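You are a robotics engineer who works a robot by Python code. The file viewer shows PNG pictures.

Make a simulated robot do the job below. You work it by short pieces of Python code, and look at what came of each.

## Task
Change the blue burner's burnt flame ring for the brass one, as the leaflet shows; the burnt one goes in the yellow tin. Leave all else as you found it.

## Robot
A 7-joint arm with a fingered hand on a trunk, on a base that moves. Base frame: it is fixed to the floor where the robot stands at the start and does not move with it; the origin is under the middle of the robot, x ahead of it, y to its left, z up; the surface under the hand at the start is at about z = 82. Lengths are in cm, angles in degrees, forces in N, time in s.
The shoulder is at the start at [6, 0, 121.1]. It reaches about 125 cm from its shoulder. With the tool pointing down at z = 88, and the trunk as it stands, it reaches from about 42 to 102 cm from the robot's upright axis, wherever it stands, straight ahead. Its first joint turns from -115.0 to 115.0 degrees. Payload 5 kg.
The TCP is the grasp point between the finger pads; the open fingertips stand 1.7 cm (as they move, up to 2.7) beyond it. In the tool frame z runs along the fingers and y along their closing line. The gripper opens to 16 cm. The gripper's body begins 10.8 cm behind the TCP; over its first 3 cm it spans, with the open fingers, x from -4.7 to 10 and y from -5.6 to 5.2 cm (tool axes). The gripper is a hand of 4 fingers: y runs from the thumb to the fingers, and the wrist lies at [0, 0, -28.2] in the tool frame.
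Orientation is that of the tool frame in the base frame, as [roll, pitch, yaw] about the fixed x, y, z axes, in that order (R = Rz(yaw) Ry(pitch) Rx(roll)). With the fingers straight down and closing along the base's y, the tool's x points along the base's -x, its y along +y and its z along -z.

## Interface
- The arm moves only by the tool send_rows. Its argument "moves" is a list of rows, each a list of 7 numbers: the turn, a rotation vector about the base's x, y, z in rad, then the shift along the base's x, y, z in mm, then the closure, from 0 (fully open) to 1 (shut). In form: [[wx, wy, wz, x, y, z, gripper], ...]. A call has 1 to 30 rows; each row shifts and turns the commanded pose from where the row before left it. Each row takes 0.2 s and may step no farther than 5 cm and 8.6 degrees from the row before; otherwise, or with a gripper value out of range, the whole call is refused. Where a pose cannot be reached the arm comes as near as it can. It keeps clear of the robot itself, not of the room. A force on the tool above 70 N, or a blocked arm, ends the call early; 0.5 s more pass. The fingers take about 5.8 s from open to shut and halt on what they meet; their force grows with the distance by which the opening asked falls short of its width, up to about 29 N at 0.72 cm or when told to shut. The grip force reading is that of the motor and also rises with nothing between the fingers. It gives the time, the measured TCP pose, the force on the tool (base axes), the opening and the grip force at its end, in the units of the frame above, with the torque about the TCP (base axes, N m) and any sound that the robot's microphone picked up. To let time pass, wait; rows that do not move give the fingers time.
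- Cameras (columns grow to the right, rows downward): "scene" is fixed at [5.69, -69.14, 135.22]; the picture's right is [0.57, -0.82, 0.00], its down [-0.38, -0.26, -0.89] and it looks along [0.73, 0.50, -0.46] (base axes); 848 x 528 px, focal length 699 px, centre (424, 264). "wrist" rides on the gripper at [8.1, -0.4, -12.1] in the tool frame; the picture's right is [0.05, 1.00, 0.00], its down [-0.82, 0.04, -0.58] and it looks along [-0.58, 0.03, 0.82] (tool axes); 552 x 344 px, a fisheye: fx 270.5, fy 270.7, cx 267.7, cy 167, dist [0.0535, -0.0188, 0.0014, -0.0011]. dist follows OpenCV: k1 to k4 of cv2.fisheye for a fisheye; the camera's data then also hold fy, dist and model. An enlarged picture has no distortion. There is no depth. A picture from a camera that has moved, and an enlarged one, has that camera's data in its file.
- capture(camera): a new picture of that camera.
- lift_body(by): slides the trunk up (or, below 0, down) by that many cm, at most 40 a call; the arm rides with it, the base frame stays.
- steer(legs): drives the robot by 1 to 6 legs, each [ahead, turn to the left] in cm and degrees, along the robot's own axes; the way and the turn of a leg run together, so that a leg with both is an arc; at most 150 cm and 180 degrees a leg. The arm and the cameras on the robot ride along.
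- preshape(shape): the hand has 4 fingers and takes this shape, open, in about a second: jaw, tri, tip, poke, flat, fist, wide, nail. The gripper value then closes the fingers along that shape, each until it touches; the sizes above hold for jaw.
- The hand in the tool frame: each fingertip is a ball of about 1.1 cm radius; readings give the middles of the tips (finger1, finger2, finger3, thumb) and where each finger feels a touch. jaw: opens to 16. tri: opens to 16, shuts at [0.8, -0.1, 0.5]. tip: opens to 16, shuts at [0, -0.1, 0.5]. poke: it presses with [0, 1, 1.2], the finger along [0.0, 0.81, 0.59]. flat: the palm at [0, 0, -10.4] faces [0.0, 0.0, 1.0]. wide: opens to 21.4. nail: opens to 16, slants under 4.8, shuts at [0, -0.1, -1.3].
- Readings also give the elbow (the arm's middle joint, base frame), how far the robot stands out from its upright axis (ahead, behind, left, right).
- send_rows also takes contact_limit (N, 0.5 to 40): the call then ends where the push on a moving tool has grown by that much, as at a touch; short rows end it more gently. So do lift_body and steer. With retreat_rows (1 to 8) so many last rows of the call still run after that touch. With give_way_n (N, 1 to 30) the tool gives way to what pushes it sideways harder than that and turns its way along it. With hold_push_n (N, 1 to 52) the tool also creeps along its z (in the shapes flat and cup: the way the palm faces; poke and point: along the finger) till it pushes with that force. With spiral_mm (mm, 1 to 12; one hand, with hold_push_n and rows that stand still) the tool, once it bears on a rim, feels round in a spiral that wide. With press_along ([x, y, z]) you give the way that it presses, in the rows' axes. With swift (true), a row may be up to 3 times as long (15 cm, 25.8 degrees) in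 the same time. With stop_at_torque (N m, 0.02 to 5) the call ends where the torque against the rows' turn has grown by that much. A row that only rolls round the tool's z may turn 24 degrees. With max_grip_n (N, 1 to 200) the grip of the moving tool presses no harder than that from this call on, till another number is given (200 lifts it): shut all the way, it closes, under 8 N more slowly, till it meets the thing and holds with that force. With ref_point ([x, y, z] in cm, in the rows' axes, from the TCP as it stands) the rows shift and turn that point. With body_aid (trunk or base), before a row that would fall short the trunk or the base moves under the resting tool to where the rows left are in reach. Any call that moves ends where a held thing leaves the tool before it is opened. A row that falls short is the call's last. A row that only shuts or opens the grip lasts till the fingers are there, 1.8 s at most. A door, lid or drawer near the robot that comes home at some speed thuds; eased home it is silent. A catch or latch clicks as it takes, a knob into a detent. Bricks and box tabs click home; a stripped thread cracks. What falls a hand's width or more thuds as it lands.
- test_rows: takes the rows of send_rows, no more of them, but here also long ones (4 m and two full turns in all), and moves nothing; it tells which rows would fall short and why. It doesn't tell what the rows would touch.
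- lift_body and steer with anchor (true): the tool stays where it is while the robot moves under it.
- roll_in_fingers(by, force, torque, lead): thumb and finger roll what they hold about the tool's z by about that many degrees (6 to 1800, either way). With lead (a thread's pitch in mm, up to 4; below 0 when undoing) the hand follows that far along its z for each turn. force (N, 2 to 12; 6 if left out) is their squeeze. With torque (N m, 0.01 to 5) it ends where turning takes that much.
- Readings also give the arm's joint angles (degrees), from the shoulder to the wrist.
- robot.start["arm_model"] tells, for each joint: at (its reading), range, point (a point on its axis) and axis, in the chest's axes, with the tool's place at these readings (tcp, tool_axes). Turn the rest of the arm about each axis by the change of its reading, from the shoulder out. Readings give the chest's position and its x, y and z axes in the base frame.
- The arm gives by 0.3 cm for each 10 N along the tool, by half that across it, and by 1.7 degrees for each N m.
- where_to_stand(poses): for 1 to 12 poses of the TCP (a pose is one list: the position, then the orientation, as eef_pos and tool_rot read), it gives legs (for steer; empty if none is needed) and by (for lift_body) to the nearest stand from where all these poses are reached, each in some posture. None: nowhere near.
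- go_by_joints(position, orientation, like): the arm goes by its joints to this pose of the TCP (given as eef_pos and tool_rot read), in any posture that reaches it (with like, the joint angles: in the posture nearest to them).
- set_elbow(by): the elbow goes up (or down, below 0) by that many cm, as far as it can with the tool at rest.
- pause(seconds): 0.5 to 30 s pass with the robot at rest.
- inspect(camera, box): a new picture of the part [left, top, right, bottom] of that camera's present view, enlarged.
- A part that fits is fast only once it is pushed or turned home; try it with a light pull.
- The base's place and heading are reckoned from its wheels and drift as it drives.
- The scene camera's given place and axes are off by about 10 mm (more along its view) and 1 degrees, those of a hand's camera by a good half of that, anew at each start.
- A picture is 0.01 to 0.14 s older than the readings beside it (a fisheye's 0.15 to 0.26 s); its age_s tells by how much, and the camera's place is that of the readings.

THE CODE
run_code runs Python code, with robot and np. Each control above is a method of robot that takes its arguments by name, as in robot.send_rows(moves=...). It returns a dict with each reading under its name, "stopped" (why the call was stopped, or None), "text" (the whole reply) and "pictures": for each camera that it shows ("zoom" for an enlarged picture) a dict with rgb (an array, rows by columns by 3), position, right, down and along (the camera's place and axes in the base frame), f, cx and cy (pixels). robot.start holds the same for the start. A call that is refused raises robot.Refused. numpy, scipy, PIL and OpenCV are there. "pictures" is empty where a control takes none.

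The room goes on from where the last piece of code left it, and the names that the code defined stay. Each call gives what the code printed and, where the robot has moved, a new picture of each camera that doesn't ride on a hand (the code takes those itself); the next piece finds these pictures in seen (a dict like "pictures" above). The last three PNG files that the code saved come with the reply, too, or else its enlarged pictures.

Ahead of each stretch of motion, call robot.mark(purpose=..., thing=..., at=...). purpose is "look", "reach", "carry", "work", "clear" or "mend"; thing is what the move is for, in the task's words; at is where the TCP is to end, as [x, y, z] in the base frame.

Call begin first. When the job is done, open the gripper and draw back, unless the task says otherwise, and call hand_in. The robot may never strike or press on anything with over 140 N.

Request:
begin()

```text
The code runs in /workdir/runs/start0.
clock: 0.0
eef_pos: [57.98, 26.52, 103.63]
tool_rot: [180.0, 0.1, 180.0]
ft_force: [-0.1, -0.2, 0.3]
torque: [0.0, 0.01, 0.01]
width: 16.03
grasp_force: 0.0
shape: jaw
fingertips: [[2.92, 9.04, 0.69], [-0.01, 9.03, 0.63], [-3.04, 9.0, 0.69], [0.06, -9.26, 0.41]]
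joint angles: [-6.3, 27.7, 25.5, 114.3, -17.5, 41.7, -47.5]
elbow: [32.42, 4.62, 163.38]
trunk travel left (down, up): [-56.6, 42.4]
robot x, y, heading: [0.24, -0.08, 0.3]
stands out: [65.0, 31.0, 36.9, 35.0]
chest position: [0.01, -0.03, 121.17]
chest axes: [[1.0, 0.0, -0.0001], [0.0, 1.0, -0.0002], [0.0001, 0.0002, 1.0]]
at 0 s; pictures: scene
```

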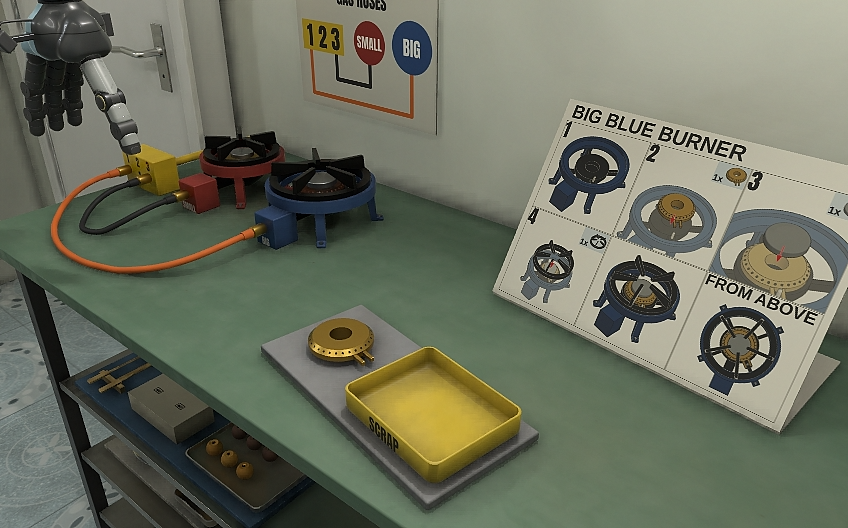

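```python
from PIL import Image
def save(p,name):
    Image.fromarray(p['rgb']).save(name)
print(robot.start.keys())
print(robot.start['text'] if 'text' in robot.start else '')
r=robot.inspect(camera='scene',box=[490,90,848,440]); save(r['pictures']['zoom'],'a.png'); print(r['text'])
r=robot.inspect(camera='scene',box=[240,130,400,260]); save(r['pictures']['zoom'],'b.png')
r=robot.inspect(camera='scene',box=[290,300,400,380]); save(r['pictures']['zoom'],'c.png')
print({k:v for k,v in r['pictures']['zoom'].items() if k!='rgb'}, r['pictures']['zoom']['rgb'].shape)
```

```text
dict_keys(['stopped', 'text', 'clock', 'eef_pos', 'tool_rot', 'ft_force', 'torque', 'width', 'grasp_force', 'shape', 'fingertips', 'joint angles', 'elbow', 'trunk travel left (down, up)', 'robot x, y, heading', 'stands out', 'chest position', 'chest axes', 'pictures', 'arm_model'])
clock: 0.0
eef_pos: [57.98, 26.52, 103.63]
tool_rot: [180.0, 0.1, 180.0]
ft_force: [-0.1, -0.2, 0.3]
torque: [0.0, 0.01, 0.01]
width: 16.03
grasp_force: 0.0
shape: jaw
fingertips: [[2.92, 9.04, 0.69], [-0.01, 9.03, 0.63], [-3.04, 9.0, 0.69], [0.06, -9.26, 0.41]]
joint angles: [-6.3, 27.7, 25.5, 114.3, -17.5, 41.7, -47.5]
elbow: [32.42, 4.62, 163.38]
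trunk travel left (down, up): [-56.6, 42.4]
robot x, y, heading: [0.24, -0.08, 0.3]
stands out: [65.0, 31.0, 36.9, 35.0]
chest position: [0.01, -0.03, 121.17]
chest axes: [[1.0, 0.0, -0.0001], [0.0, 1.0, -0.0002], [0.0001, 0.0002, 1.0]]
1.51 times; it has an f, cx and cy of its own
{'position': array([  5.69, -69.14, 135.22]), 'right': array([ 0.5657, -0.8246,  0.    ]), 'down': array([-0.3815, -0.2617, -0.8865]), 'along': array([ 0.731 ,  0.5015, -0.4627]), 'f': 4613.0, 'cx': 945.4, 'cy': -237.6, 'age_s': 0.028} (528, 848, 3)
at 0 s; pictures: a.png, b.png, c.png
```

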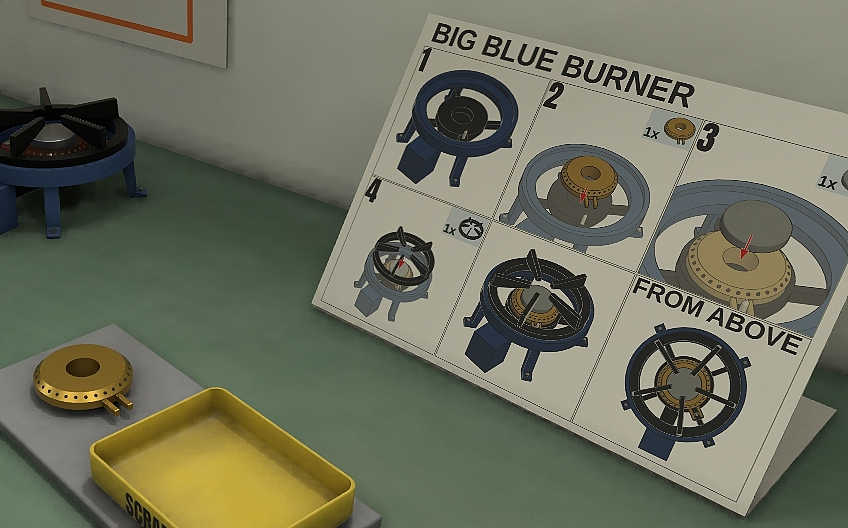

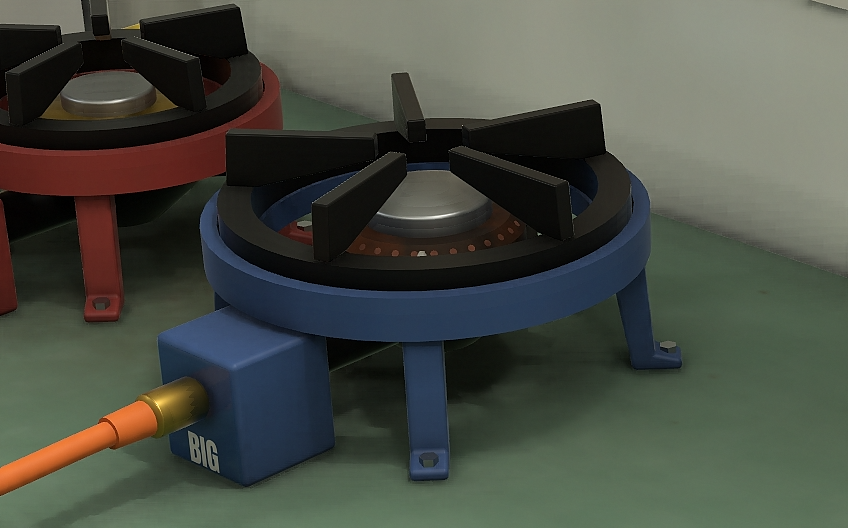

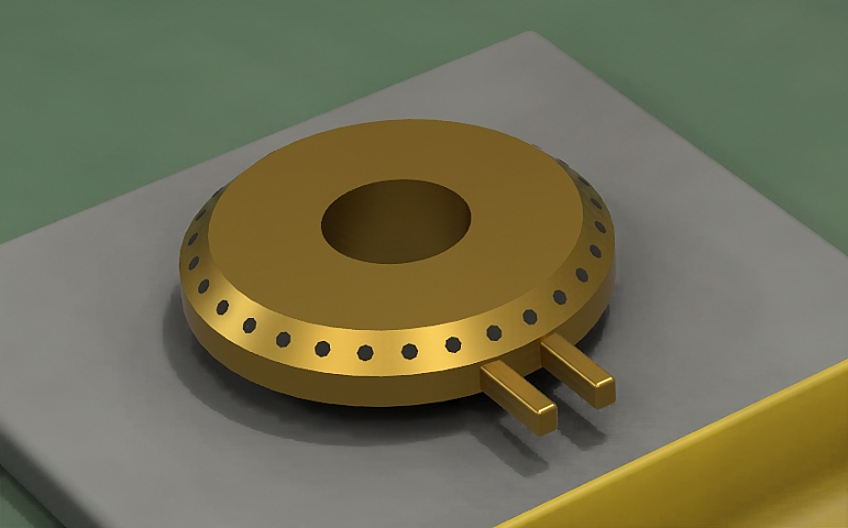

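```python
r=robot.inspect(camera='scene',box=[530,115,650,225]); save(r['pictures']['zoom'],'a.png')
r=robot.inspect(camera='scene',box=[610,160,750,260]); save(r['pictures']['zoom'],'b.png')
r=robot.inspect(camera='scene',box=[700,190,848,310]); save(r['pictures']['zoom'],'c.png')
```

```text
at 0 s; pictures: a.png, b.png, c.png
```

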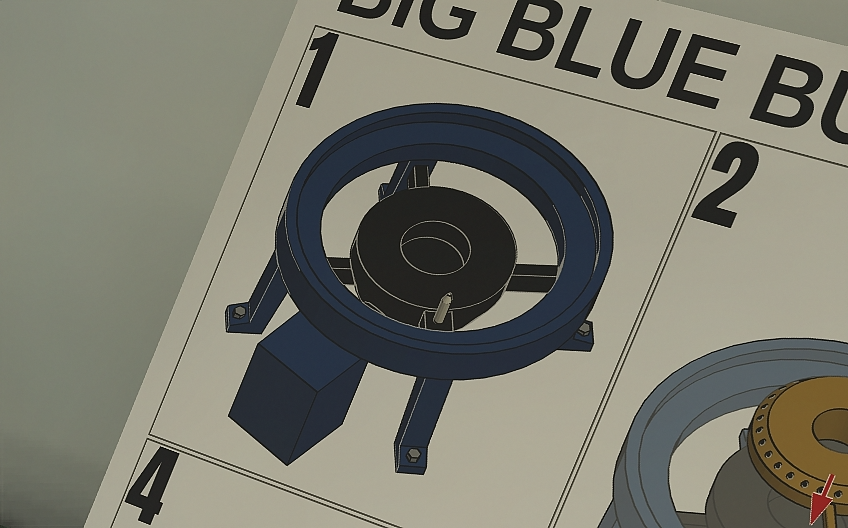

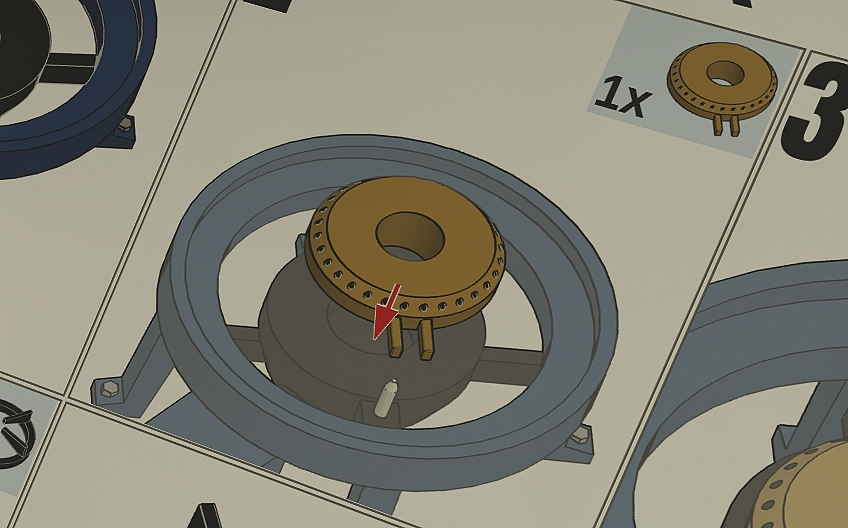

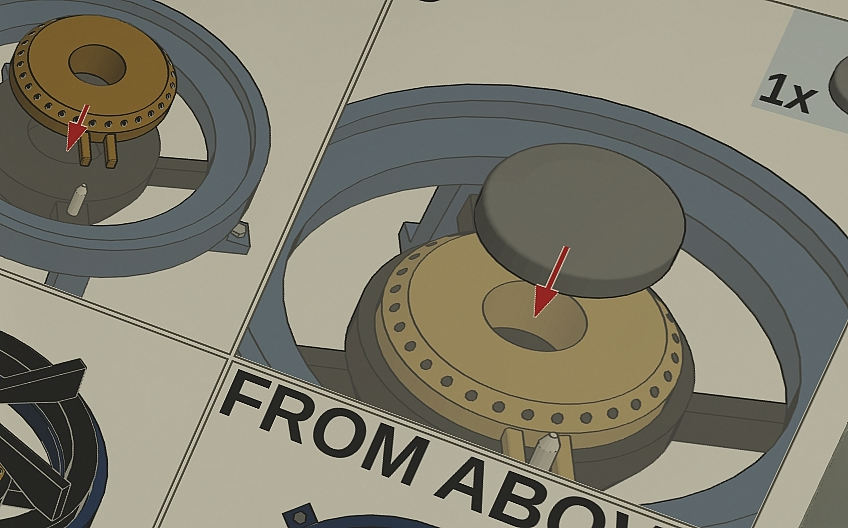

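```python
r=robot.inspect(camera='scene',box=[500,215,615,310]); save(r['pictures']['zoom'],'a.png')
r=robot.inspect(camera='scene',box=[580,250,700,350]); save(r['pictures']['zoom'],'b.png')
r=robot.inspect(camera='scene',box=[685,295,795,400]); save(r['pictures']['zoom'],'c.png')
```

```text
at 0 s; pictures: a.png, b.png, c.png
```

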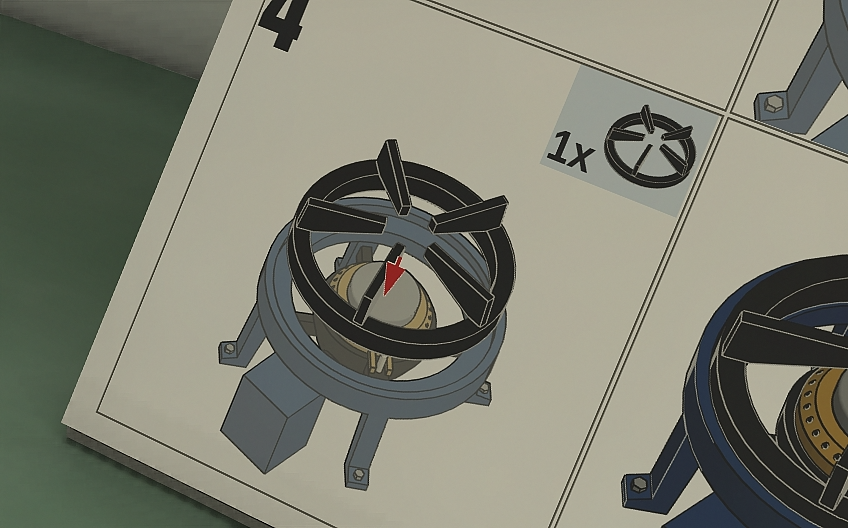

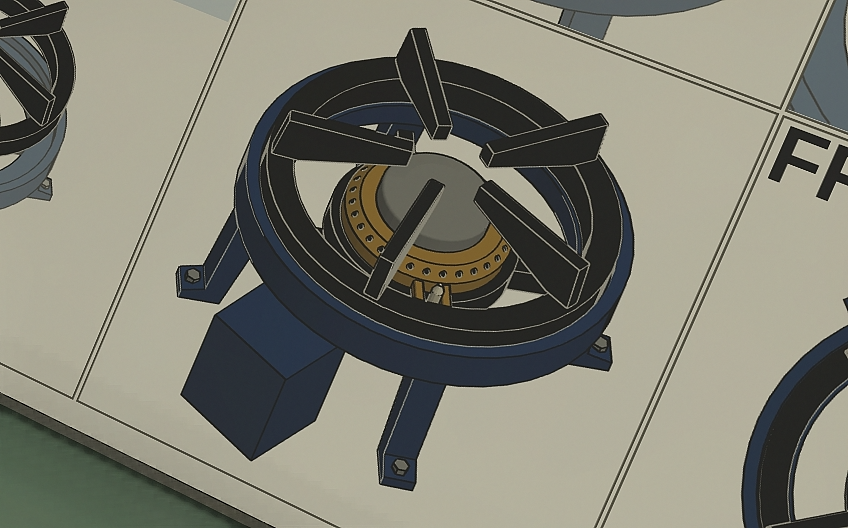

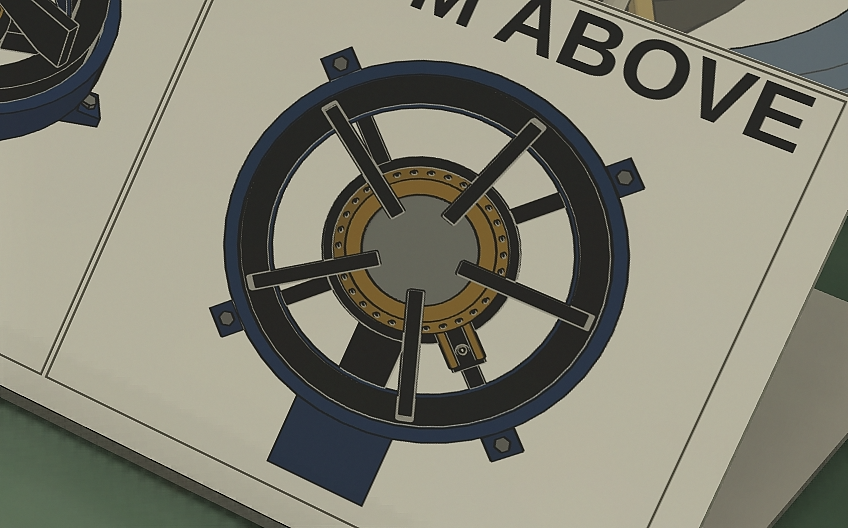

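```python
r=robot.inspect(camera='scene',box=[280,0,460,140]); save(r['pictures']['zoom'],'a.png')
r=robot.inspect(camera='scene',box=[90,120,290,240]); save(r['pictures']['zoom'],'b.png')
r=robot.capture(camera='wrist'); save(r['pictures']['wrist'],'c.png')
print({k:v for k,v in r['pictures']['wrist'].items() if k!='rgb'})
print(robot.start['arm_model'])
```

```text
{'position': array([ 49.98,  26.17, 115.75]), 'right': array([-5.130e-02,  9.987e-01, -3.000e-04]), 'down': array([0.8166, 0.0421, 0.5757]), 'along': array([ 0.575 ,  0.0293, -0.8177]), 'f': 270.5, 'cx': 267.7, 'cy': 167.0, 'fy': 270.7, 'dist': array([ 0.0535, -0.0188,  0.0014, -0.0011]), 'model': 'fisheye', 'age_s': 0.193}
{'at': [-6.35, 27.7, 25.51, 114.28, -17.51, 41.71, -47.51], 'range': [[-112.0, 112.0], [-18.0, 155.0], [-147.0, 147.0], [2.0, 147.0], [-164.0, 164.0], [-115.0, 115.0], [-172.0, 172.0]], 'point': [[5.99, -0.02, -9.99], [5.99, -0.02, 0.01], [12.91, 0.75, 13.27], [32.27, 4.77, 42.4], [42.65, 12.52, 34.13], [58.03, 26.61, 10.75], [58.03, 26.61, 3.75]], 'axis': [[0.0001, 0.0002, -1.0], [-0.1105, 0.9939, 0.0001], [0.4619, 0.0512, 0.8855], [-0.4787, 0.8548, 0.2002], [0.4907, 0.4496, -0.7464], [-0.6756, 0.7373, 0.0], [0.0001, 0.0001, -1.0]], 'slides': [False, False, False, False, False, False, False], 'tcp': [58.03, 26.61, -17.43], 'tool_axes': [[-1.0, -0.0001, -0.0001], [-0.0001, 1.0, 0.0001], [0.0001, 0.0001, -1.0]]}
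at 0 s; pictures: a.png, b.png, c.png
```

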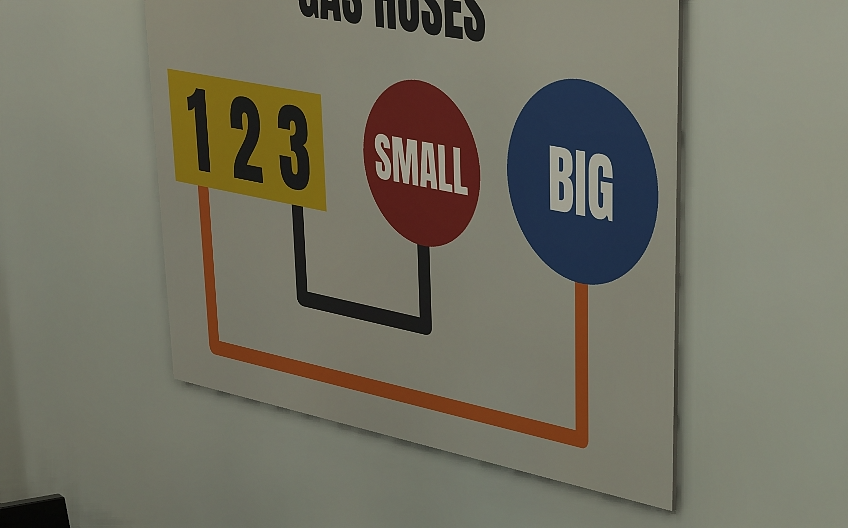

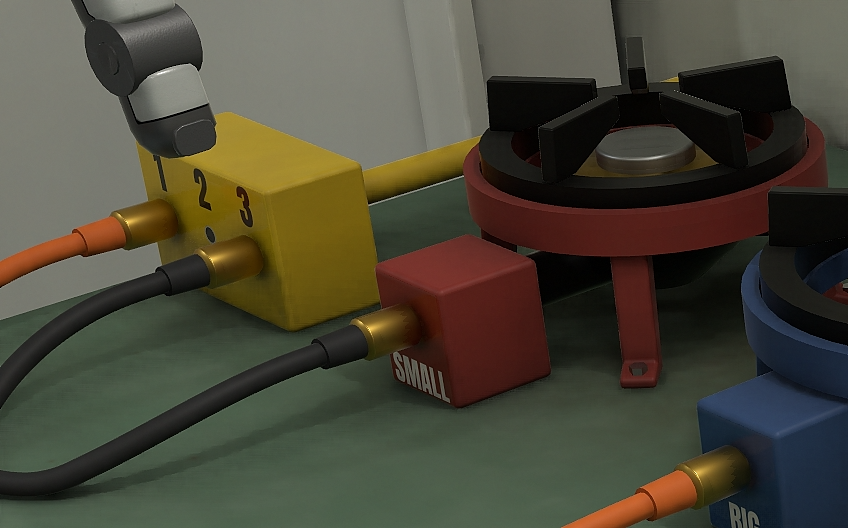

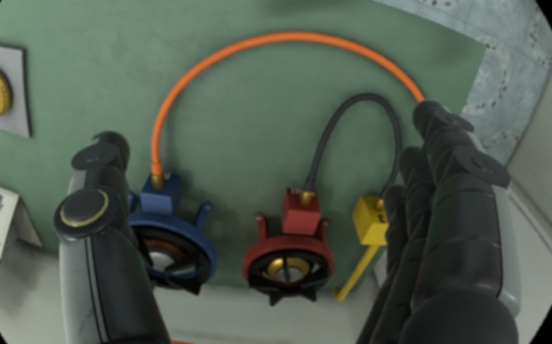

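```python
import cv2
from scipy.spatial.transform import Rotation as Rot
from scipy.optimize import least_squares
def ray(p,u,v):
    if p.get('model')=='fisheye':
        K=np.array([[p['f'],0,p['cx']],[0,p['fy'],p['cy']],[0,0,1]])
        x,y=cv2.fisheye.undistortPoints(np.array([[[u,v]]],float),K,np.array(p['dist'],float))[0,0]
    else:
        x=(u-p['cx'])/p['f']; y=(v-p['cy'])/p.get('fy',p['f'])
    d=p['along']+x*p['right']+y*p['down']
    return np.array(p['position'],float), d/np.linalg.norm(d)
def onz(p,u,v,z):
    o,d=ray(p,u,v); return o+d*(z-o[2])/d[2]
def proj(p,P):
    P=np.atleast_2d(P)-p['position']
    c=np.stack([P@p['right'],P@p['down'],P@p['along']],1)
    if p.get('model')=='fisheye':
        r=np.hypot(c[:,0],c[:,1]); th=np.arctan2(r,c[:,2]); k=p['dist']
        td=th*(1+k[0]*th**2+k[1]*th**4+k[2]*th**6+k[3]*th**8)
        return np.stack([p['cx']+p['f']*td*c[:,0]/r,p['cy']+p['fy']*td*c[:,1]/r],1)
    return np.stack([p['cx']+p['f']*c[:,0]/c[:,2],p['cy']+p.get('fy',p['f'])*c[:,1]/c[:,2]],1)
def tri(obs):
    A=np.zeros((3,3));b=np.zeros(3)
    for p,u,v in obs:
        o,d=ray(p,u,v);M=np.eye(3)-np.outer(d,d);A+=M;b+=M@o
    X=np.linalg.solve(A,b)
    return X,[np.round(proj(p,X)[0]-[u,v],1) for p,u,v in obs]
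np.set_printoptions(precision=2,suppress=True)
S0=robot.start['pictures']['scene']
W0=r['pictures']['wrist']
def zoom(cam,box,name=None):
    p=robot.inspect(camera=cam,box=[int(round(b)) for b in box])['pictures']['zoom']
    if name: save(p,name)
    return p
Wz0=zoom('wrist',[110,160,250,310],'a.png')
print({k:v for k,v in Wz0.items() if k!='rgb'},Wz0['rgb'].shape)
Sz0=zoom('scene',[250,140,390,255],'b.png')
print({k:v for k,v in Sz0.items() if k!='rgb'})
for n,(u,v) in dict(boardA=(262,349),boardB=(361,308),boardC=(538,437),boardD=(428,511),leafL=(493,293),leafR=(779,432),footF=(321,247),footR=(378,221),boxF=(277,249),edge1=(0,254),edge2=(400,526),wall1=(380,184),wall2=(510,229)).items():
    print(n,onz(S0,u,v,82))
```

```text
{'position': array([ 49.98,  26.17, 115.75]), 'right': array([-0.05,  1.  , -0.  ]), 'down': array([0.82, 0.04, 0.58]), 'along': array([ 0.57,  0.03, -0.82]), 'f': 816.0, 'cx': 594.2, 'cy': 23.4, 'age_s': 0.193} (552, 552, 3)
{'position': array([  5.69, -69.14, 135.22]), 'right': array([ 0.57, -0.82,  0.  ]), 'down': array([-0.38, -0.26, -0.89]), 'along': array([ 0.73,  0.5 , -0.46]), 'f': 3209.0, 'cx': 901.5, 'cy': 569.3, 'age_s': 0.028}
boardA [57.32 -7.5  82.  ]
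boardB [ 73.02 -11.73  82.  ]
boardC [ 62.55 -45.56  82.  ]
boardD [ 46.8  -41.41  82.  ]
leafL [ 87.84 -25.54  82.  ]
leafR [ 78.66 -67.59  82.  ]
footF [84.94  6.79 82.  ]
footR [99.21  5.43 82.  ]
boxF [80.09 12.49 82.  ]
edge1 [52.2  49.77 82.  ]
edge2 [ 43.75 -40.24  82.  ]
wall1 [114.58  16.81  82.  ]
wall2 [109.98 -16.58  82.  ]
at 0 s; pictures: a.png, b.png
```

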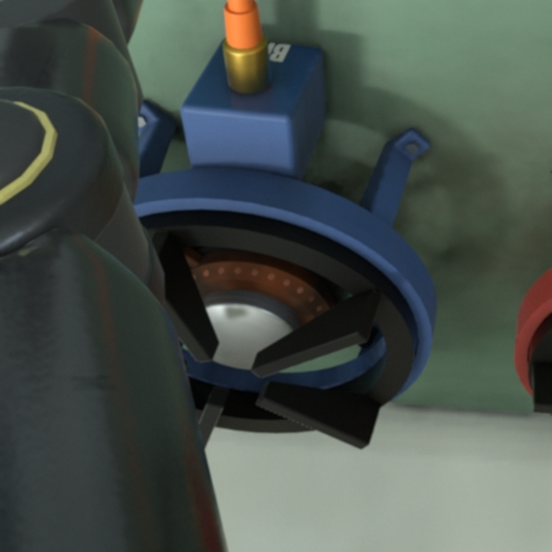

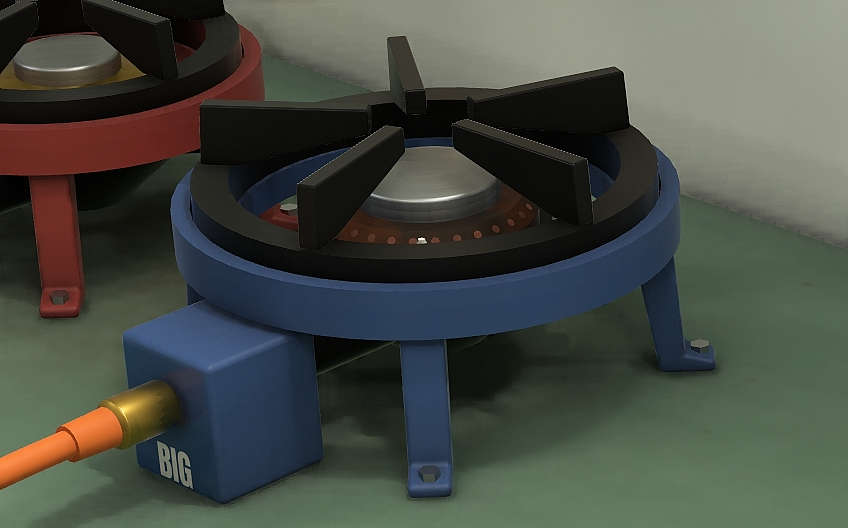

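```python
for n,a,b in [('bolt',(429,472),(141,121)),('boxT+',(123,335),(291,116)),('boxT-',(210,372),(183,110)),('boxB+',(138,464),(325,47)),('finAin',(395,128),(205,359)),('finBin',(368,112),(258,373)),('finBout',(203,103),(368,335)),('finCin',(415,90),(260,402)),('finCout',(397,38),(366,445)),('finDin',(472,98),(215,403)),('cap',(428,170),(240,335))]:
    print(n,*tri([(Sz0,*a),(Wz0,*b)]))
Sz1=zoom('scene',[285,160,355,205],'a.png')
Sz2=zoom('scene',[250,295,550,520],'b.png')
Wz1=zoom('wrist',[0,30,80,150],'c.png')
```

```text
bolt [80.83  3.6  84.32] [array([-15.4,  25.3]), array([-6.7, 19.6])]
boxT+ [76.04 13.54 88.87] [array([-18.2,  27. ]), array([-7.7, 25. ])]
boxT- [75.78  8.83 88.83] [array([-15.7,  24.6]), array([-7.3, 22.1])]
boxB+ [76.   13.68 83.78] [array([-20.5,  25.8]), array([-7.2, 22.8])]
finAin [86.75  9.44 94.21] [array([-10.1,  28.6]), array([-7.1, 25.2])]
finBin [87.81 11.73 94.12] [array([-9.1, 26.5]), array([-5.9, 23.4])]
finBout [84.69 17.3  94.14] [array([-11.9,  29.7]), array([-6. , 27.5])]
finCin [90.14 11.45 94.31] [array([-8.8, 27.6]), array([-5.9, 24. ])]
finCout [94.35 16.21 94.23] [array([-8.2, 28.7]), array([-4.5, 24.8])]
finDin [90.63  9.08 94.24] [array([-9.4, 29.8]), array([-6.9, 25.6])]
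cap [88.63  9.83 91.8 ] [array([-11.9,  30.8]), array([-7.1, 25.7])]
at 0 s; pictures: a.png, b.png, c.png
```

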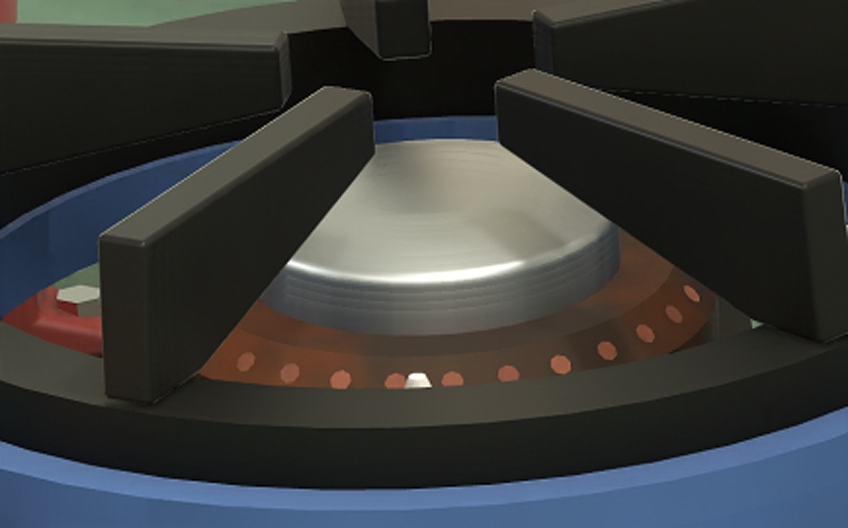

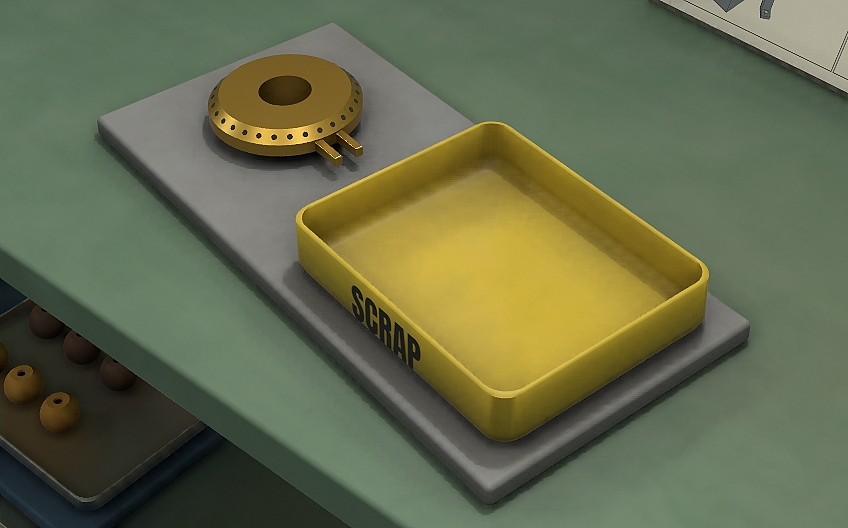

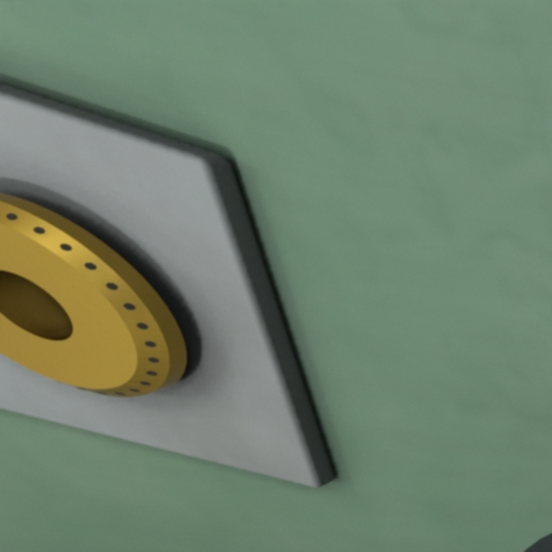

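```python
Sh0=zoom('scene',[0,20,180,170],'a.png')
Wt0=zoom('wrist',[60,110,160,210],'b.png')
Wf0=zoom('wrist',[370,85,500,215],'c.png')
def pose(r):
    return np.array(r['eef_pos'],float), Rot.from_euler('xyz',r['tool_rot'],degrees=True).as_matrix()
p0,R0=pose(robot.start)
tips=p0+np.array(robot.start['fingertips'])@R0.T
print(tips); print(proj(Sh0,tips)); print(proj(Wt0,tips)); print(proj(Wf0,tips))
print(Sh0['f'],Wt0['f'],Wf0['f'])
```

```text
[[ 55.06  35.56 102.93]
 [ 57.99  35.55 103.  ]
 [ 61.02  35.52 102.95]
 [ 57.92  17.26 103.22]]
[[104.6  440.33]
 [171.07 421.36]
 [237.99 405.31]
 [427.36 496.97]]
[[1681.86   93.88]
 [1596.86  282.33]
 [1521.8   434.09]
 [ 320.38  230.7 ]]
[[ 198.87  188.  ]
 [ 139.2   320.31]
 [  86.49  426.86]
 [-757.03  284.06]]
2460.3 1042.3 731.8
at 0 s; pictures: a.png, b.png, c.png
```

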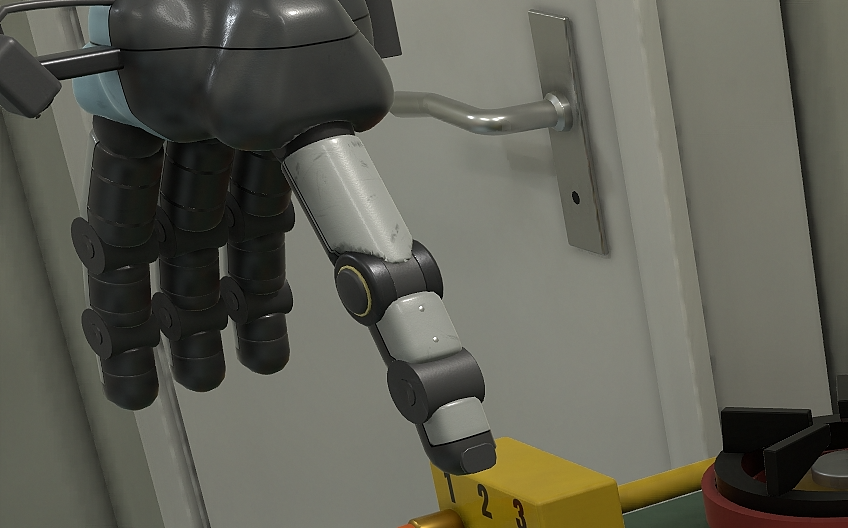

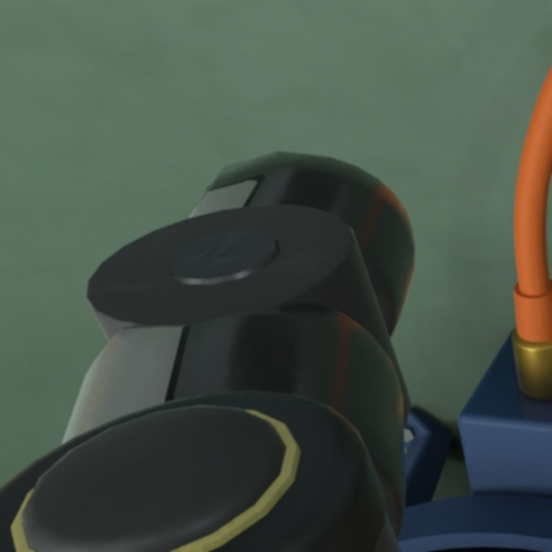

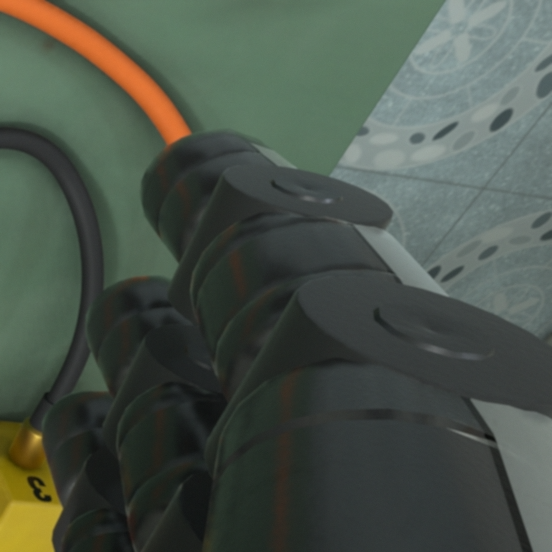

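```python
# each picture: tag with 'cam' and tool pose
def tag(p,cam,r=None):
    p['cam']=cam
    if r is not None: p['tp'],p['tR']=pose(r)
    return p
for p in (S0,Sz0,Sz1,Sz2,Sh0): tag(p,'s')
for p in (W0,Wz0,Wz1,Wt0,Wf0): tag(p,'w',robot.start)
CAL=np.zeros(12)
def cor(p,cal=None):
    cal=CAL if cal is None else cal
    q={k:v for k,v in p.items()}
    if p['cam']=='s':
        dR=Rot.from_rotvec(np.radians(cal[3:6])).as_matrix(); dt=cal[0:3]
    else:
        dR=Rot.from_rotvec(p['tR']@np.radians(cal[9:12])).as_matrix(); dt=p['tR']@cal[6:9]
    q['position']=p['position']+dt
    for k in ('right','down','along'): q[k]=dR@p[k]
    return q
OBS={}
for n,a,b in [('bolt',(429,472),(141,121)),('boxT+',(123,335),(291,116)),('boxT-',(210,372),(183,110)),('boxB+',(138,464),(325,47)),('finAin',(395,128),(205,359)),('finBin',(368,112),(258,373)),('finBout',(203,103),(368,335)),('finCin',(415,90),(260,402)),('finCout',(397,38),(366,445))]:
    OBS[n]=[(Sz0,*a),(Wz0,*b)]
OBS['boardA']=[(Sz2,99,119),(Wz1,208,159)]
OBS['boardB']=[(Sz2,333,23),(Wz1,319,486)]
OBS['hole']=[(Sz2,286,90),(Wz1,27,304)]
KNOWN=[(Sh0,131,384,tips[0],.15),(Sh0,199,366,tips[1],.15),(Sh0,263,350,tips[2],.15),(Sh0,460,445,tips[3],.2),(Wf0,197,190,tips[0],.1),(Wf0,135,325,tips[1],.1),(Wf0,85,434,tips[2],.1),(Wt0,328,230,tips[3],.15)]
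ZPRI={'boxB+':(82.1,0.5)}
def perp(q,u,v,X):
    o,d=ray(q,u,v); w=X-o; return w-d*(w@d)
def bundle(verbose=True):
    global CAL,PTS
    names=list(OBS)
    X0=np.concatenate([CAL]+[tri([(cor(p),u,v) for p,u,v in OBS[n]])[0] for n in names])
    def f(x):
        cal=x[:12]; res=[cal[:3]/1.0,cal[3:6]/0.8,cal[6:9]/0.45,cal[9:12]/0.45]
        cache={}
        def C(p):
            if id(p) not in cache: cache[id(p)]=cor(p,cal)
            return cache[id(p)]
        for i,n in enumerate(names):
            X=x[12+3*i:15+3*i]
            for p,u,v in OBS[n]: res.append(perp(C(p),u,v,X)/0.1)
            if n in ZPRI: res.append([(X[2]-ZPRI[n][0])/ZPRI[n][1]])
        for p,u,v,X,s in KNOWN: res.append(perp(C(p),u,v,X)/s)
        return np.concatenate(res)
    s=least_squares(f,X0,loss='soft_l1',f_scale=2)
    CAL=s.x[:12]; PTS={n:s.x[12+3*i:15+3*i] for i,n in enumerate(names)}
    if verbose:
        sd=np.sqrt(np.diag(np.linalg.inv(s.jac.T@s.jac)))
        print('cal',CAL,'\nsd',sd[:12],'cost',s.cost)
        for i,n in enumerate(names): print(n,PTS[n],'sd',sd[12+3*i:15+3*i],[round(np.linalg.norm(perp(cor(p),u,v,PTS[n])),2) for p,u,v in OBS[n]])
bundle()
```

```text
cal [-1.25  0.38 -0.06 -0.93  0.28  0.18  0.01 -0.05 -0.   -0.06  0.21 -0.28] 
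sd [0.74 0.8  0.74 0.34 0.38 0.32 0.12 0.16 0.14 0.35 0.38 0.32] cost 5.828728248714361
bolt [80.37  3.73 83.13] sd [0.33 0.27 0.31] [np.float64(0.02), np.float64(0.02)]
boxT+ [75.54 13.71 87.63] sd [0.26 0.2  0.25] [np.float64(0.02), np.float64(0.02)]
boxT- [75.26  8.97 87.67] sd [0.27 0.23 0.26] [np.float64(0.09), np.float64(0.09)]
boxB+ [75.6  13.82 82.34] sd [0.29 0.22 0.27] [np.float64(0.08), np.float64(0.08)]
finAin [86.05  9.74 93.21] sd [0.33 0.24 0.27] [np.float64(0.01), np.float64(0.01)]
finBin [87.09 12.02 93.11] sd [0.34 0.23 0.27] [np.float64(0.08), np.float64(0.08)]
finBout [83.98 17.57 93.07] sd [0.31 0.2  0.25] [np.float64(0.03), np.float64(0.03)]
finCin [89.39 11.77 93.31] sd [0.36 0.24 0.28] [np.float64(0.02), np.float64(0.02)]
finCout [93.54 16.52 93.19] sd [0.4  0.24 0.3 ] [np.float64(0.03), np.float64(0.03)]
boardA [ 53.62 -10.13  83.27] sd [0.28 0.35 0.31] [np.float64(0.05), np.float64(0.05)]
boardB [ 68.67 -14.35  83.44] sd [0.33 0.37 0.33] [np.float64(0.01), np.float64(0.01)]
hole [ 59.21 -18.89  85.57] sd [0.32 0.4  0.33] [np.float64(0.0), np.float64(0.0)]
at 0 s; pictures: none, as the robot has not moved
```

```python
q=cor(Sz0)
F={'A':((308,184),(394,127)),'B':((203,103),(369,109)),'C':((397,38),(415,88)),'D':((620,70),(472,98)),'E':((582,161),(460,121))}
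P={k:[onz(q,*uv,93.15) for uv in v] for k,v in F.items()}
c=np.mean([v for k in P for v in P[k]],0); print(c)
for k in P:
    print(k,P[k],[ (round(np.linalg.norm(x-c),2),round(np.degrees(np.arctan2(*(x-c)[1::-1])),1)) for x in P[k]])
def overlay(p,circles=(),pts=(),name='a.png',scale=1.5,lines=()):
    q=cor(p); im=cv2.resize(np.ascontiguousarray(p['rgb']),None,fx=scale,fy=scale,interpolation=cv2.INTER_CUBIC)
    im=(255*(im/255.)**0.75).astype(np.uint8)
    cols=[(255,0,0),(0,255,0),(0,255,255),(255,255,0),(255,0,255),(255,255,255),(255,128,0)]
    for i,(x,y,z,r) in enumerate(circles):
        t=np.linspace(0,2*np.pi,90)
        for u,v in (proj(q,np.stack([x+r*np.cos(t),y+r*np.sin(t),z+0*t],1))+.5)*scale-.5:
            cv2.circle(im,(int(round(u)),int(round(v))),1,cols[i%7],-1)
    for X in pts:
        u,v=(proj(q,X)[0]+.5)*scale-.5; cv2.drawMarker(im,(int(u),int(v)),(255,0,0),cv2.MARKER_CROSS,10,1)
    Image.fromarray(im).save(name)
cx,cy=c[:2]
circ=[(cx,cy,90.9,8.05),(cx,cy,90.9,6.7),(cx,cy,90.0,8.7),(cx,cy,88.2,8.7),(cx,cy,91.0,2.5),(cx,cy,89.5,3.85)]
overlay(Sz0,circ,name='a.png'); overlay(Wz0,circ,name='b.png')
Sr=tag(zoom('scene',[290,300,400,380]),'s')
def fitcirc(p,uvs,z):
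    q=cor(p);X=np.array([onz(q,u,v,z) for u,v in uvs])[:,:2]
    s=least_squares(lambda a:np.linalg.norm(X-a[:2],axis=1)-a[2],[*X.mean(0),2]); return s.x,s.fun
print(fitcirc(Sr,[(321,227),(471,216),(400,179),(392,264)],85.57))
print(fitcirc(Sr,[(208,232),(583,214),(410,119),(385,330)],85.57))
h=fitcirc(Sr,[(321,227),(471,216),(400,179),(392,264)],85.57)[0]
overlay(Sr,[(h[0],h[1],85.57,h[2]),(h[0],h[1],85.57,3.57),(h[0],h[1],84.9,4.15),(h[0],h[1],84.2,4.15)],name='c.png')
```

```text
[88.3  10.42 93.15]
A [array([80.22,  8.52, 93.15]), array([86.23,  9.96, 93.15])] [(np.float64(8.31), np.float64(-166.7)), (np.float64(2.12), np.float64(-167.3))]
B [array([83.9 , 17.45, 93.15]), array([87.09, 12.01, 93.15])] [(np.float64(8.29), np.float64(122.1)), (np.float64(1.99), np.float64(127.4))]
C [array([93.71, 16.66, 93.15]), array([89.82, 12.18, 93.15])] [(np.float64(8.25), np.float64(49.1)), (np.float64(2.32), np.float64(49.2))]
D [array([96.01,  7.19, 93.15]), array([90.27,  9.7 , 93.15])] [(np.float64(8.36), np.float64(-22.8)), (np.float64(2.09), np.float64(-20.2))]
E [array([87.65,  2.16, 93.15]), array([88.14,  8.42, 93.15])] [(np.float64(8.29), np.float64(-94.5)), (np.float64(2.01), np.float64(-94.6))]
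(array([ 59.16, -18.86,   1.43]), array([-0.01, -0.01,  0.01,  0.01]))
(array([ 59.17, -18.86,   3.57]), array([-0.01, -0.01,  0.01,  0.01]))
at 0 s; pictures: a.png, b.png, c.png
```

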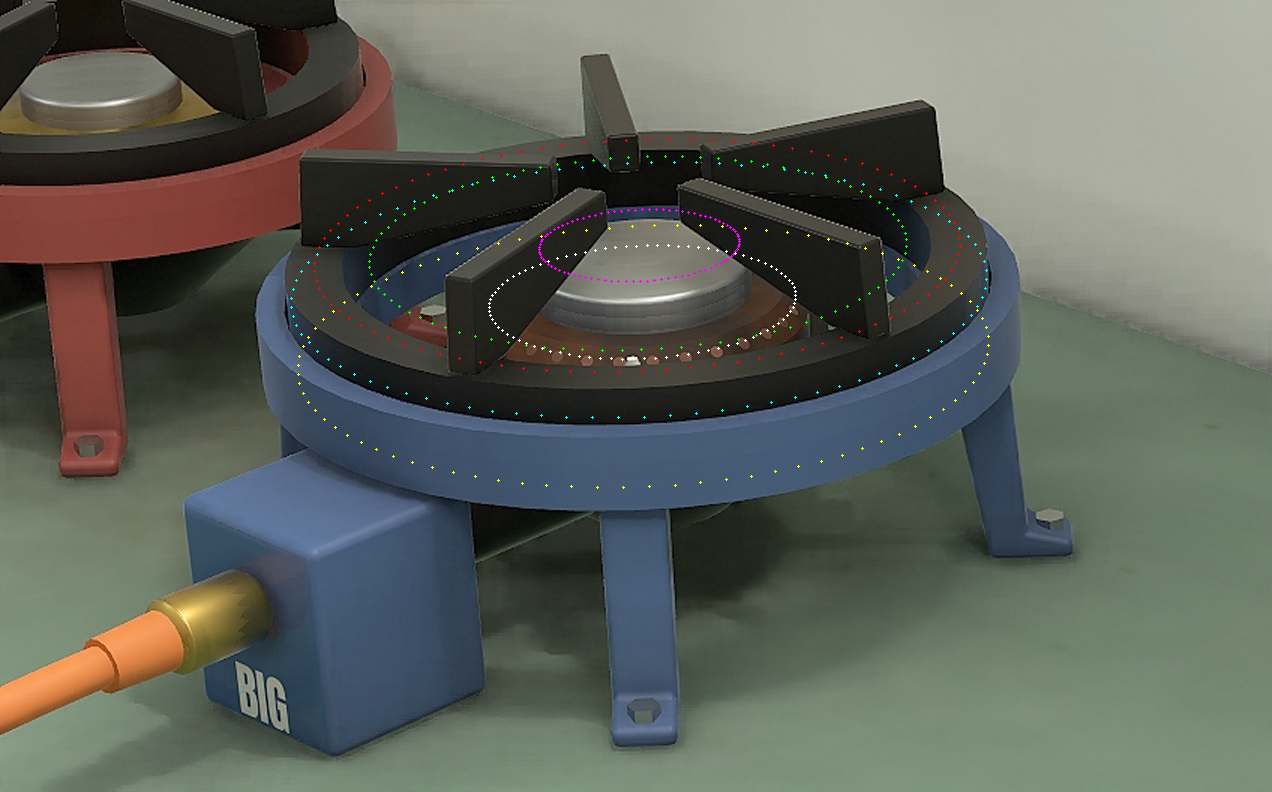

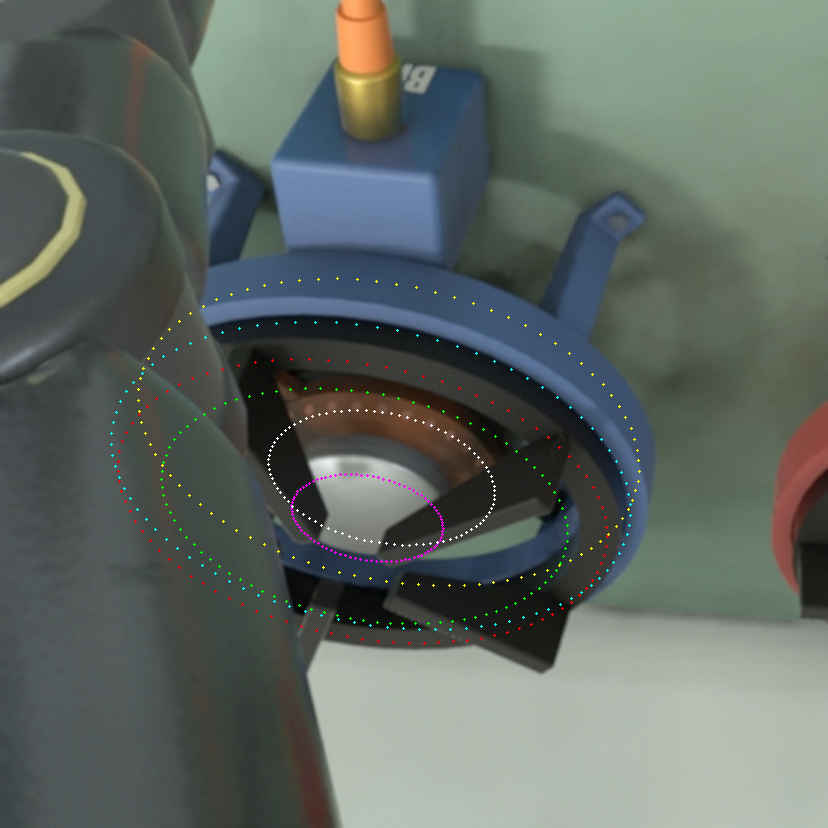

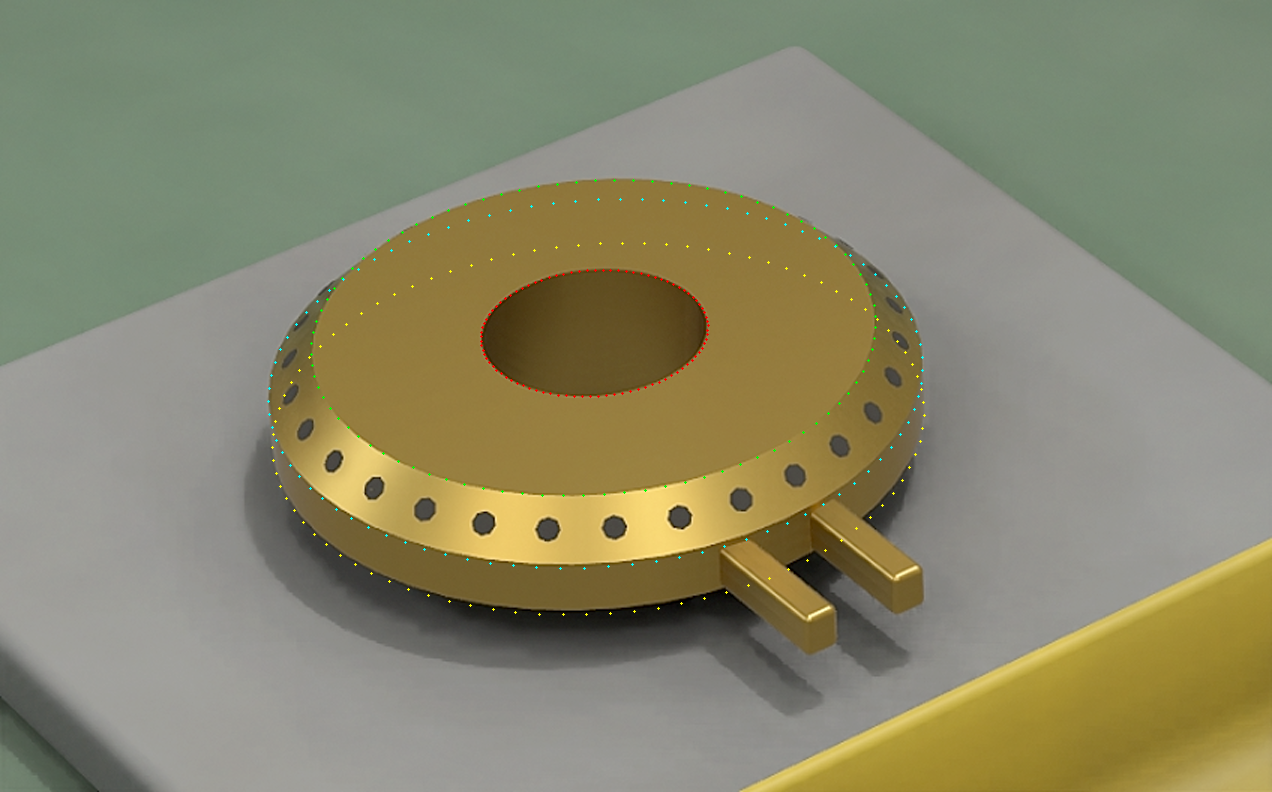

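```python
Rdown=np.diag([-1.,1,-1])
def Ry(psi): return Rot.from_euler('z',psi,degrees=True).as_matrix()@Rdown
def G(w): return float(np.clip(1-w/16.,0,1))
CMD={'p':p0.copy(),'R':R0.copy(),'g':0.0}
LAST=robot.start
def polyline(pts,rad):
    pts=[np.array(p,float) for p in pts]; out=[pts[0]]
    for i in range(1,len(pts)-1):
        a,b,c_=pts[i-1],pts[i],pts[i+1]
        la=np.linalg.norm(b-a); lb=np.linalg.norm(c_-b)
        ra=min(rad,la*(1 if i==1 else .5)); rb=min(rad*1.5,lb*(1 if i==len(pts)-2 else .5))
        if i==len(pts)-2: rb=min(rad,lb); ra=min(rad*1.5,la*(1 if i==1 else .5)) if i>1 else ra
        s=b+(a-b)/la*ra; e=b+(c_-b)/lb*rb
        for t in np.linspace(0,1,20): out.append((1-t)**2*s+2*t*(1-t)*b+t*t*e)
    out.append(pts[-1]); return np.array(out)
def plan(wps,R=None,g=None,n=None,v=3.0,rad=4,turn=(0,1),gstart=0.0,ramp=0.3):
    P=polyline([CMD['p']]+list(wps),rad); L=np.r_[0,np.cumsum(np.linalg.norm(np.diff(P,axis=0),axis=1))]
    R=CMD['R'] if R is None else R; g=CMD['g'] if g is None else g
    rv=Rot.from_matrix(R@CMD['R'].T).as_rotvec()
    if n is None: n=int(min(30,max(3,np.ceil(L[-1]/v/(1-ramp)),np.ceil(np.degrees(np.linalg.norm(rv))/6/(1-ramp)/(turn[1]-turn[0])))))
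    t=(np.arange(n)+.5)/n; w=np.sin(np.pi/2*np.clip(np.minimum(t,1-t)/ramp,0,1))**2+0.02; s=np.r_[0,np.cumsum(w)]/w.sum()
    X=np.stack([np.interp(s*L[-1],L,P[:,k]) for k in range(3)],1)
    a=np.clip((s-turn[0])/(turn[1]-turn[0]),0,1)
    return [[*map(float,rv*(a[i+1]-a[i])),*map(float,10*(X[i+1]-X[i])),float(g if s[i+1]>=gstart else CMD['g'])] for i in range(n)]
def brief(r):
    keep=[l for l in r['text'].split('\n') if not l.startswith(('elbow','trunk travel','robot x','stands out','chest axes'))]
    print(' | '.join(keep))
def run(rows,**kw):
    global LAST
    r=robot.send_rows(moves=rows,**kw); LAST=r
    if r['stopped'] or 'hold_push_n' in kw or 'give_way_n' in kw:
        CMD['p'],CMD['R']=pose(r)
    else:
        for w in rows:
            CMD['p']=CMD['p']+np.array(w[3:6])/10; CMD['R']=Rot.from_rotvec(w[:3]).as_matrix()@CMD['R']
    CMD['g']=rows[-1][6]
    brief(r); print('  stopped:',r['stopped'],' cmd',CMD['p'])
    return r
def eul(psi): return [180,0,(180+psi+180)%360-180]
print(robot.where_to_stand(poses=[[82.9,9.15,93.1,*eul(13)],[88.3,10.4,89.5,*eul(40)],[88.3,10.4,100,*eul(40)],[59.2,-18.9,85.5,*eul(75)],[54,-35,86,*eul(40)],[80,-12,85,*eul(13)]])['text'])
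rows=plan([[77,12.5,102]],Ry(13.3),G(8),n=15)
print(robot.test_rows(moves=rows)['text'])
qs=cor(S0)
for n,(u,v,z) in dict(leafL=(493,293,82.2),leafR=(779,432,82.2),wall1=(380,184,82.2),wall2=(510,229,82.2),redcap=(241,153,90),redbox=(199,178,87.3),tin1=(346,385,86.6),tin2=(430,347,86.6),tin3=(521,408,86.6),tin4=(434,464,86.6),hose=(200,257,82.9)).items(): print(n,onz(qs,u,v,z))
```

```text
legs: [[7.5, 0.0]]
by: 0.0
every row is in reach
fingertips at the last pose, as now bent (base frame): [[72.1, 20.7, 101.4], [75.0, 21.4, 101.4], [77.9, 22.1, 101.4], [79.2, 3.7, 101.7]]
leafL [ 84.16 -26.85  82.2 ]
leafR [ 76.3  -67.86  82.2 ]
wall1 [108.54  13.29  82.2 ]
wall2 [105.26 -18.28  82.2 ]
redcap [90.09 32.43 90.  ]
redbox [81.1  34.27 87.3 ]
tin1 [ 50.62 -27.    86.6 ]
tin2 [ 62.03 -30.49  86.6 ]
tin3 [ 58.39 -44.65  86.6 ]
tin4 [ 46.25 -41.67  86.6 ]
hose [65.63 16.25 82.9 ]
at 0 s; pictures: scene
```

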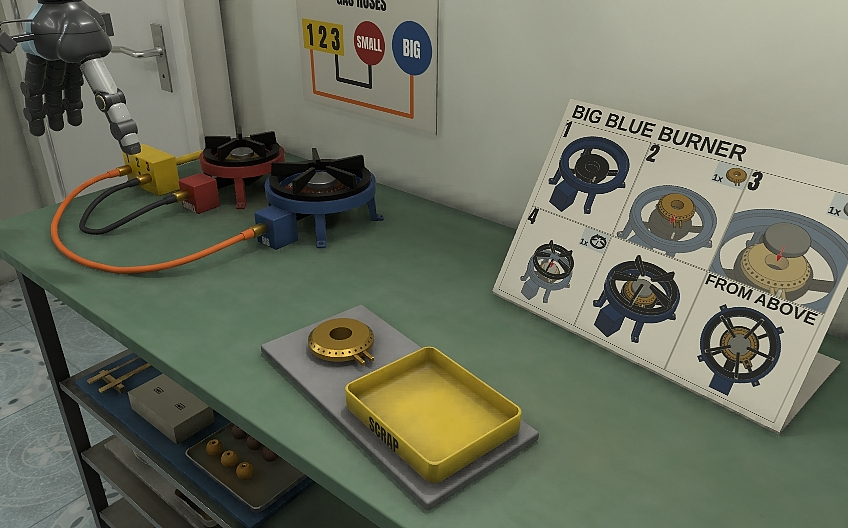

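```python
def testseq(seq):
    p,R=CMD['p'].copy(),CMD['R'].copy(); rows=[]
    for X,psi in seq:
        R2=Ry(psi); rows.append([*map(float,Rot.from_matrix(R2@R.T).as_rotvec()),*map(float,10*(np.array(X)-p)),CMD['g']]); p=np.array(X,float);R=R2
    print(robot.test_rows(moves=rows)['text'])
seq=[([82.9,9.15,93.1],13),([82.9,9.15,99],13),([78,-10,86],13),([88.3,10.4,100],13),([88.3,10.4,91],13),([88.3,10.4,100],40),([88.3,10.4,89],40),([54,-36,87],40),([59.2,-18.9,85.5],75)]
testseq(seq)
for X,psi in seq: print(X,psi,robot.where_to_stand(poses=[[*X,*eul(psi)]])['text'].replace('\n',' '))
```

```text
every row is in reach
fingertips at the last pose, as now bent (base frame): [[49.8, -19.4, 84.9], [50.6, -16.5, 84.9], [51.3, -13.6, 84.9], [68.1, -21.2, 85.2]]
[82.9, 9.15, 93.1] 13 legs: [] by: 0.0
[82.9, 9.15, 99] 13 legs: [] by: 0.0
[78, -10, 86] 13 legs: [] by: 0.0
[88.3, 10.4, 100] 13 legs: [[7.5, 0.0]] by: 0.0
[88.3, 10.4, 91] 13 legs: [[7.5, 0.0]] by: 0.0
[88.3, 10.4, 100] 40 legs: [[7.5, 0.0]] by: 0.0
[88.3, 10.4, 89] 40 legs: [[7.5, 0.0]] by: 0.0
[54, -36, 87] 40 legs: [] by: 0.0
[59.2, -18.9, 85.5] 75 legs: [] by: 0.0
at 0 s; pictures: scene
```

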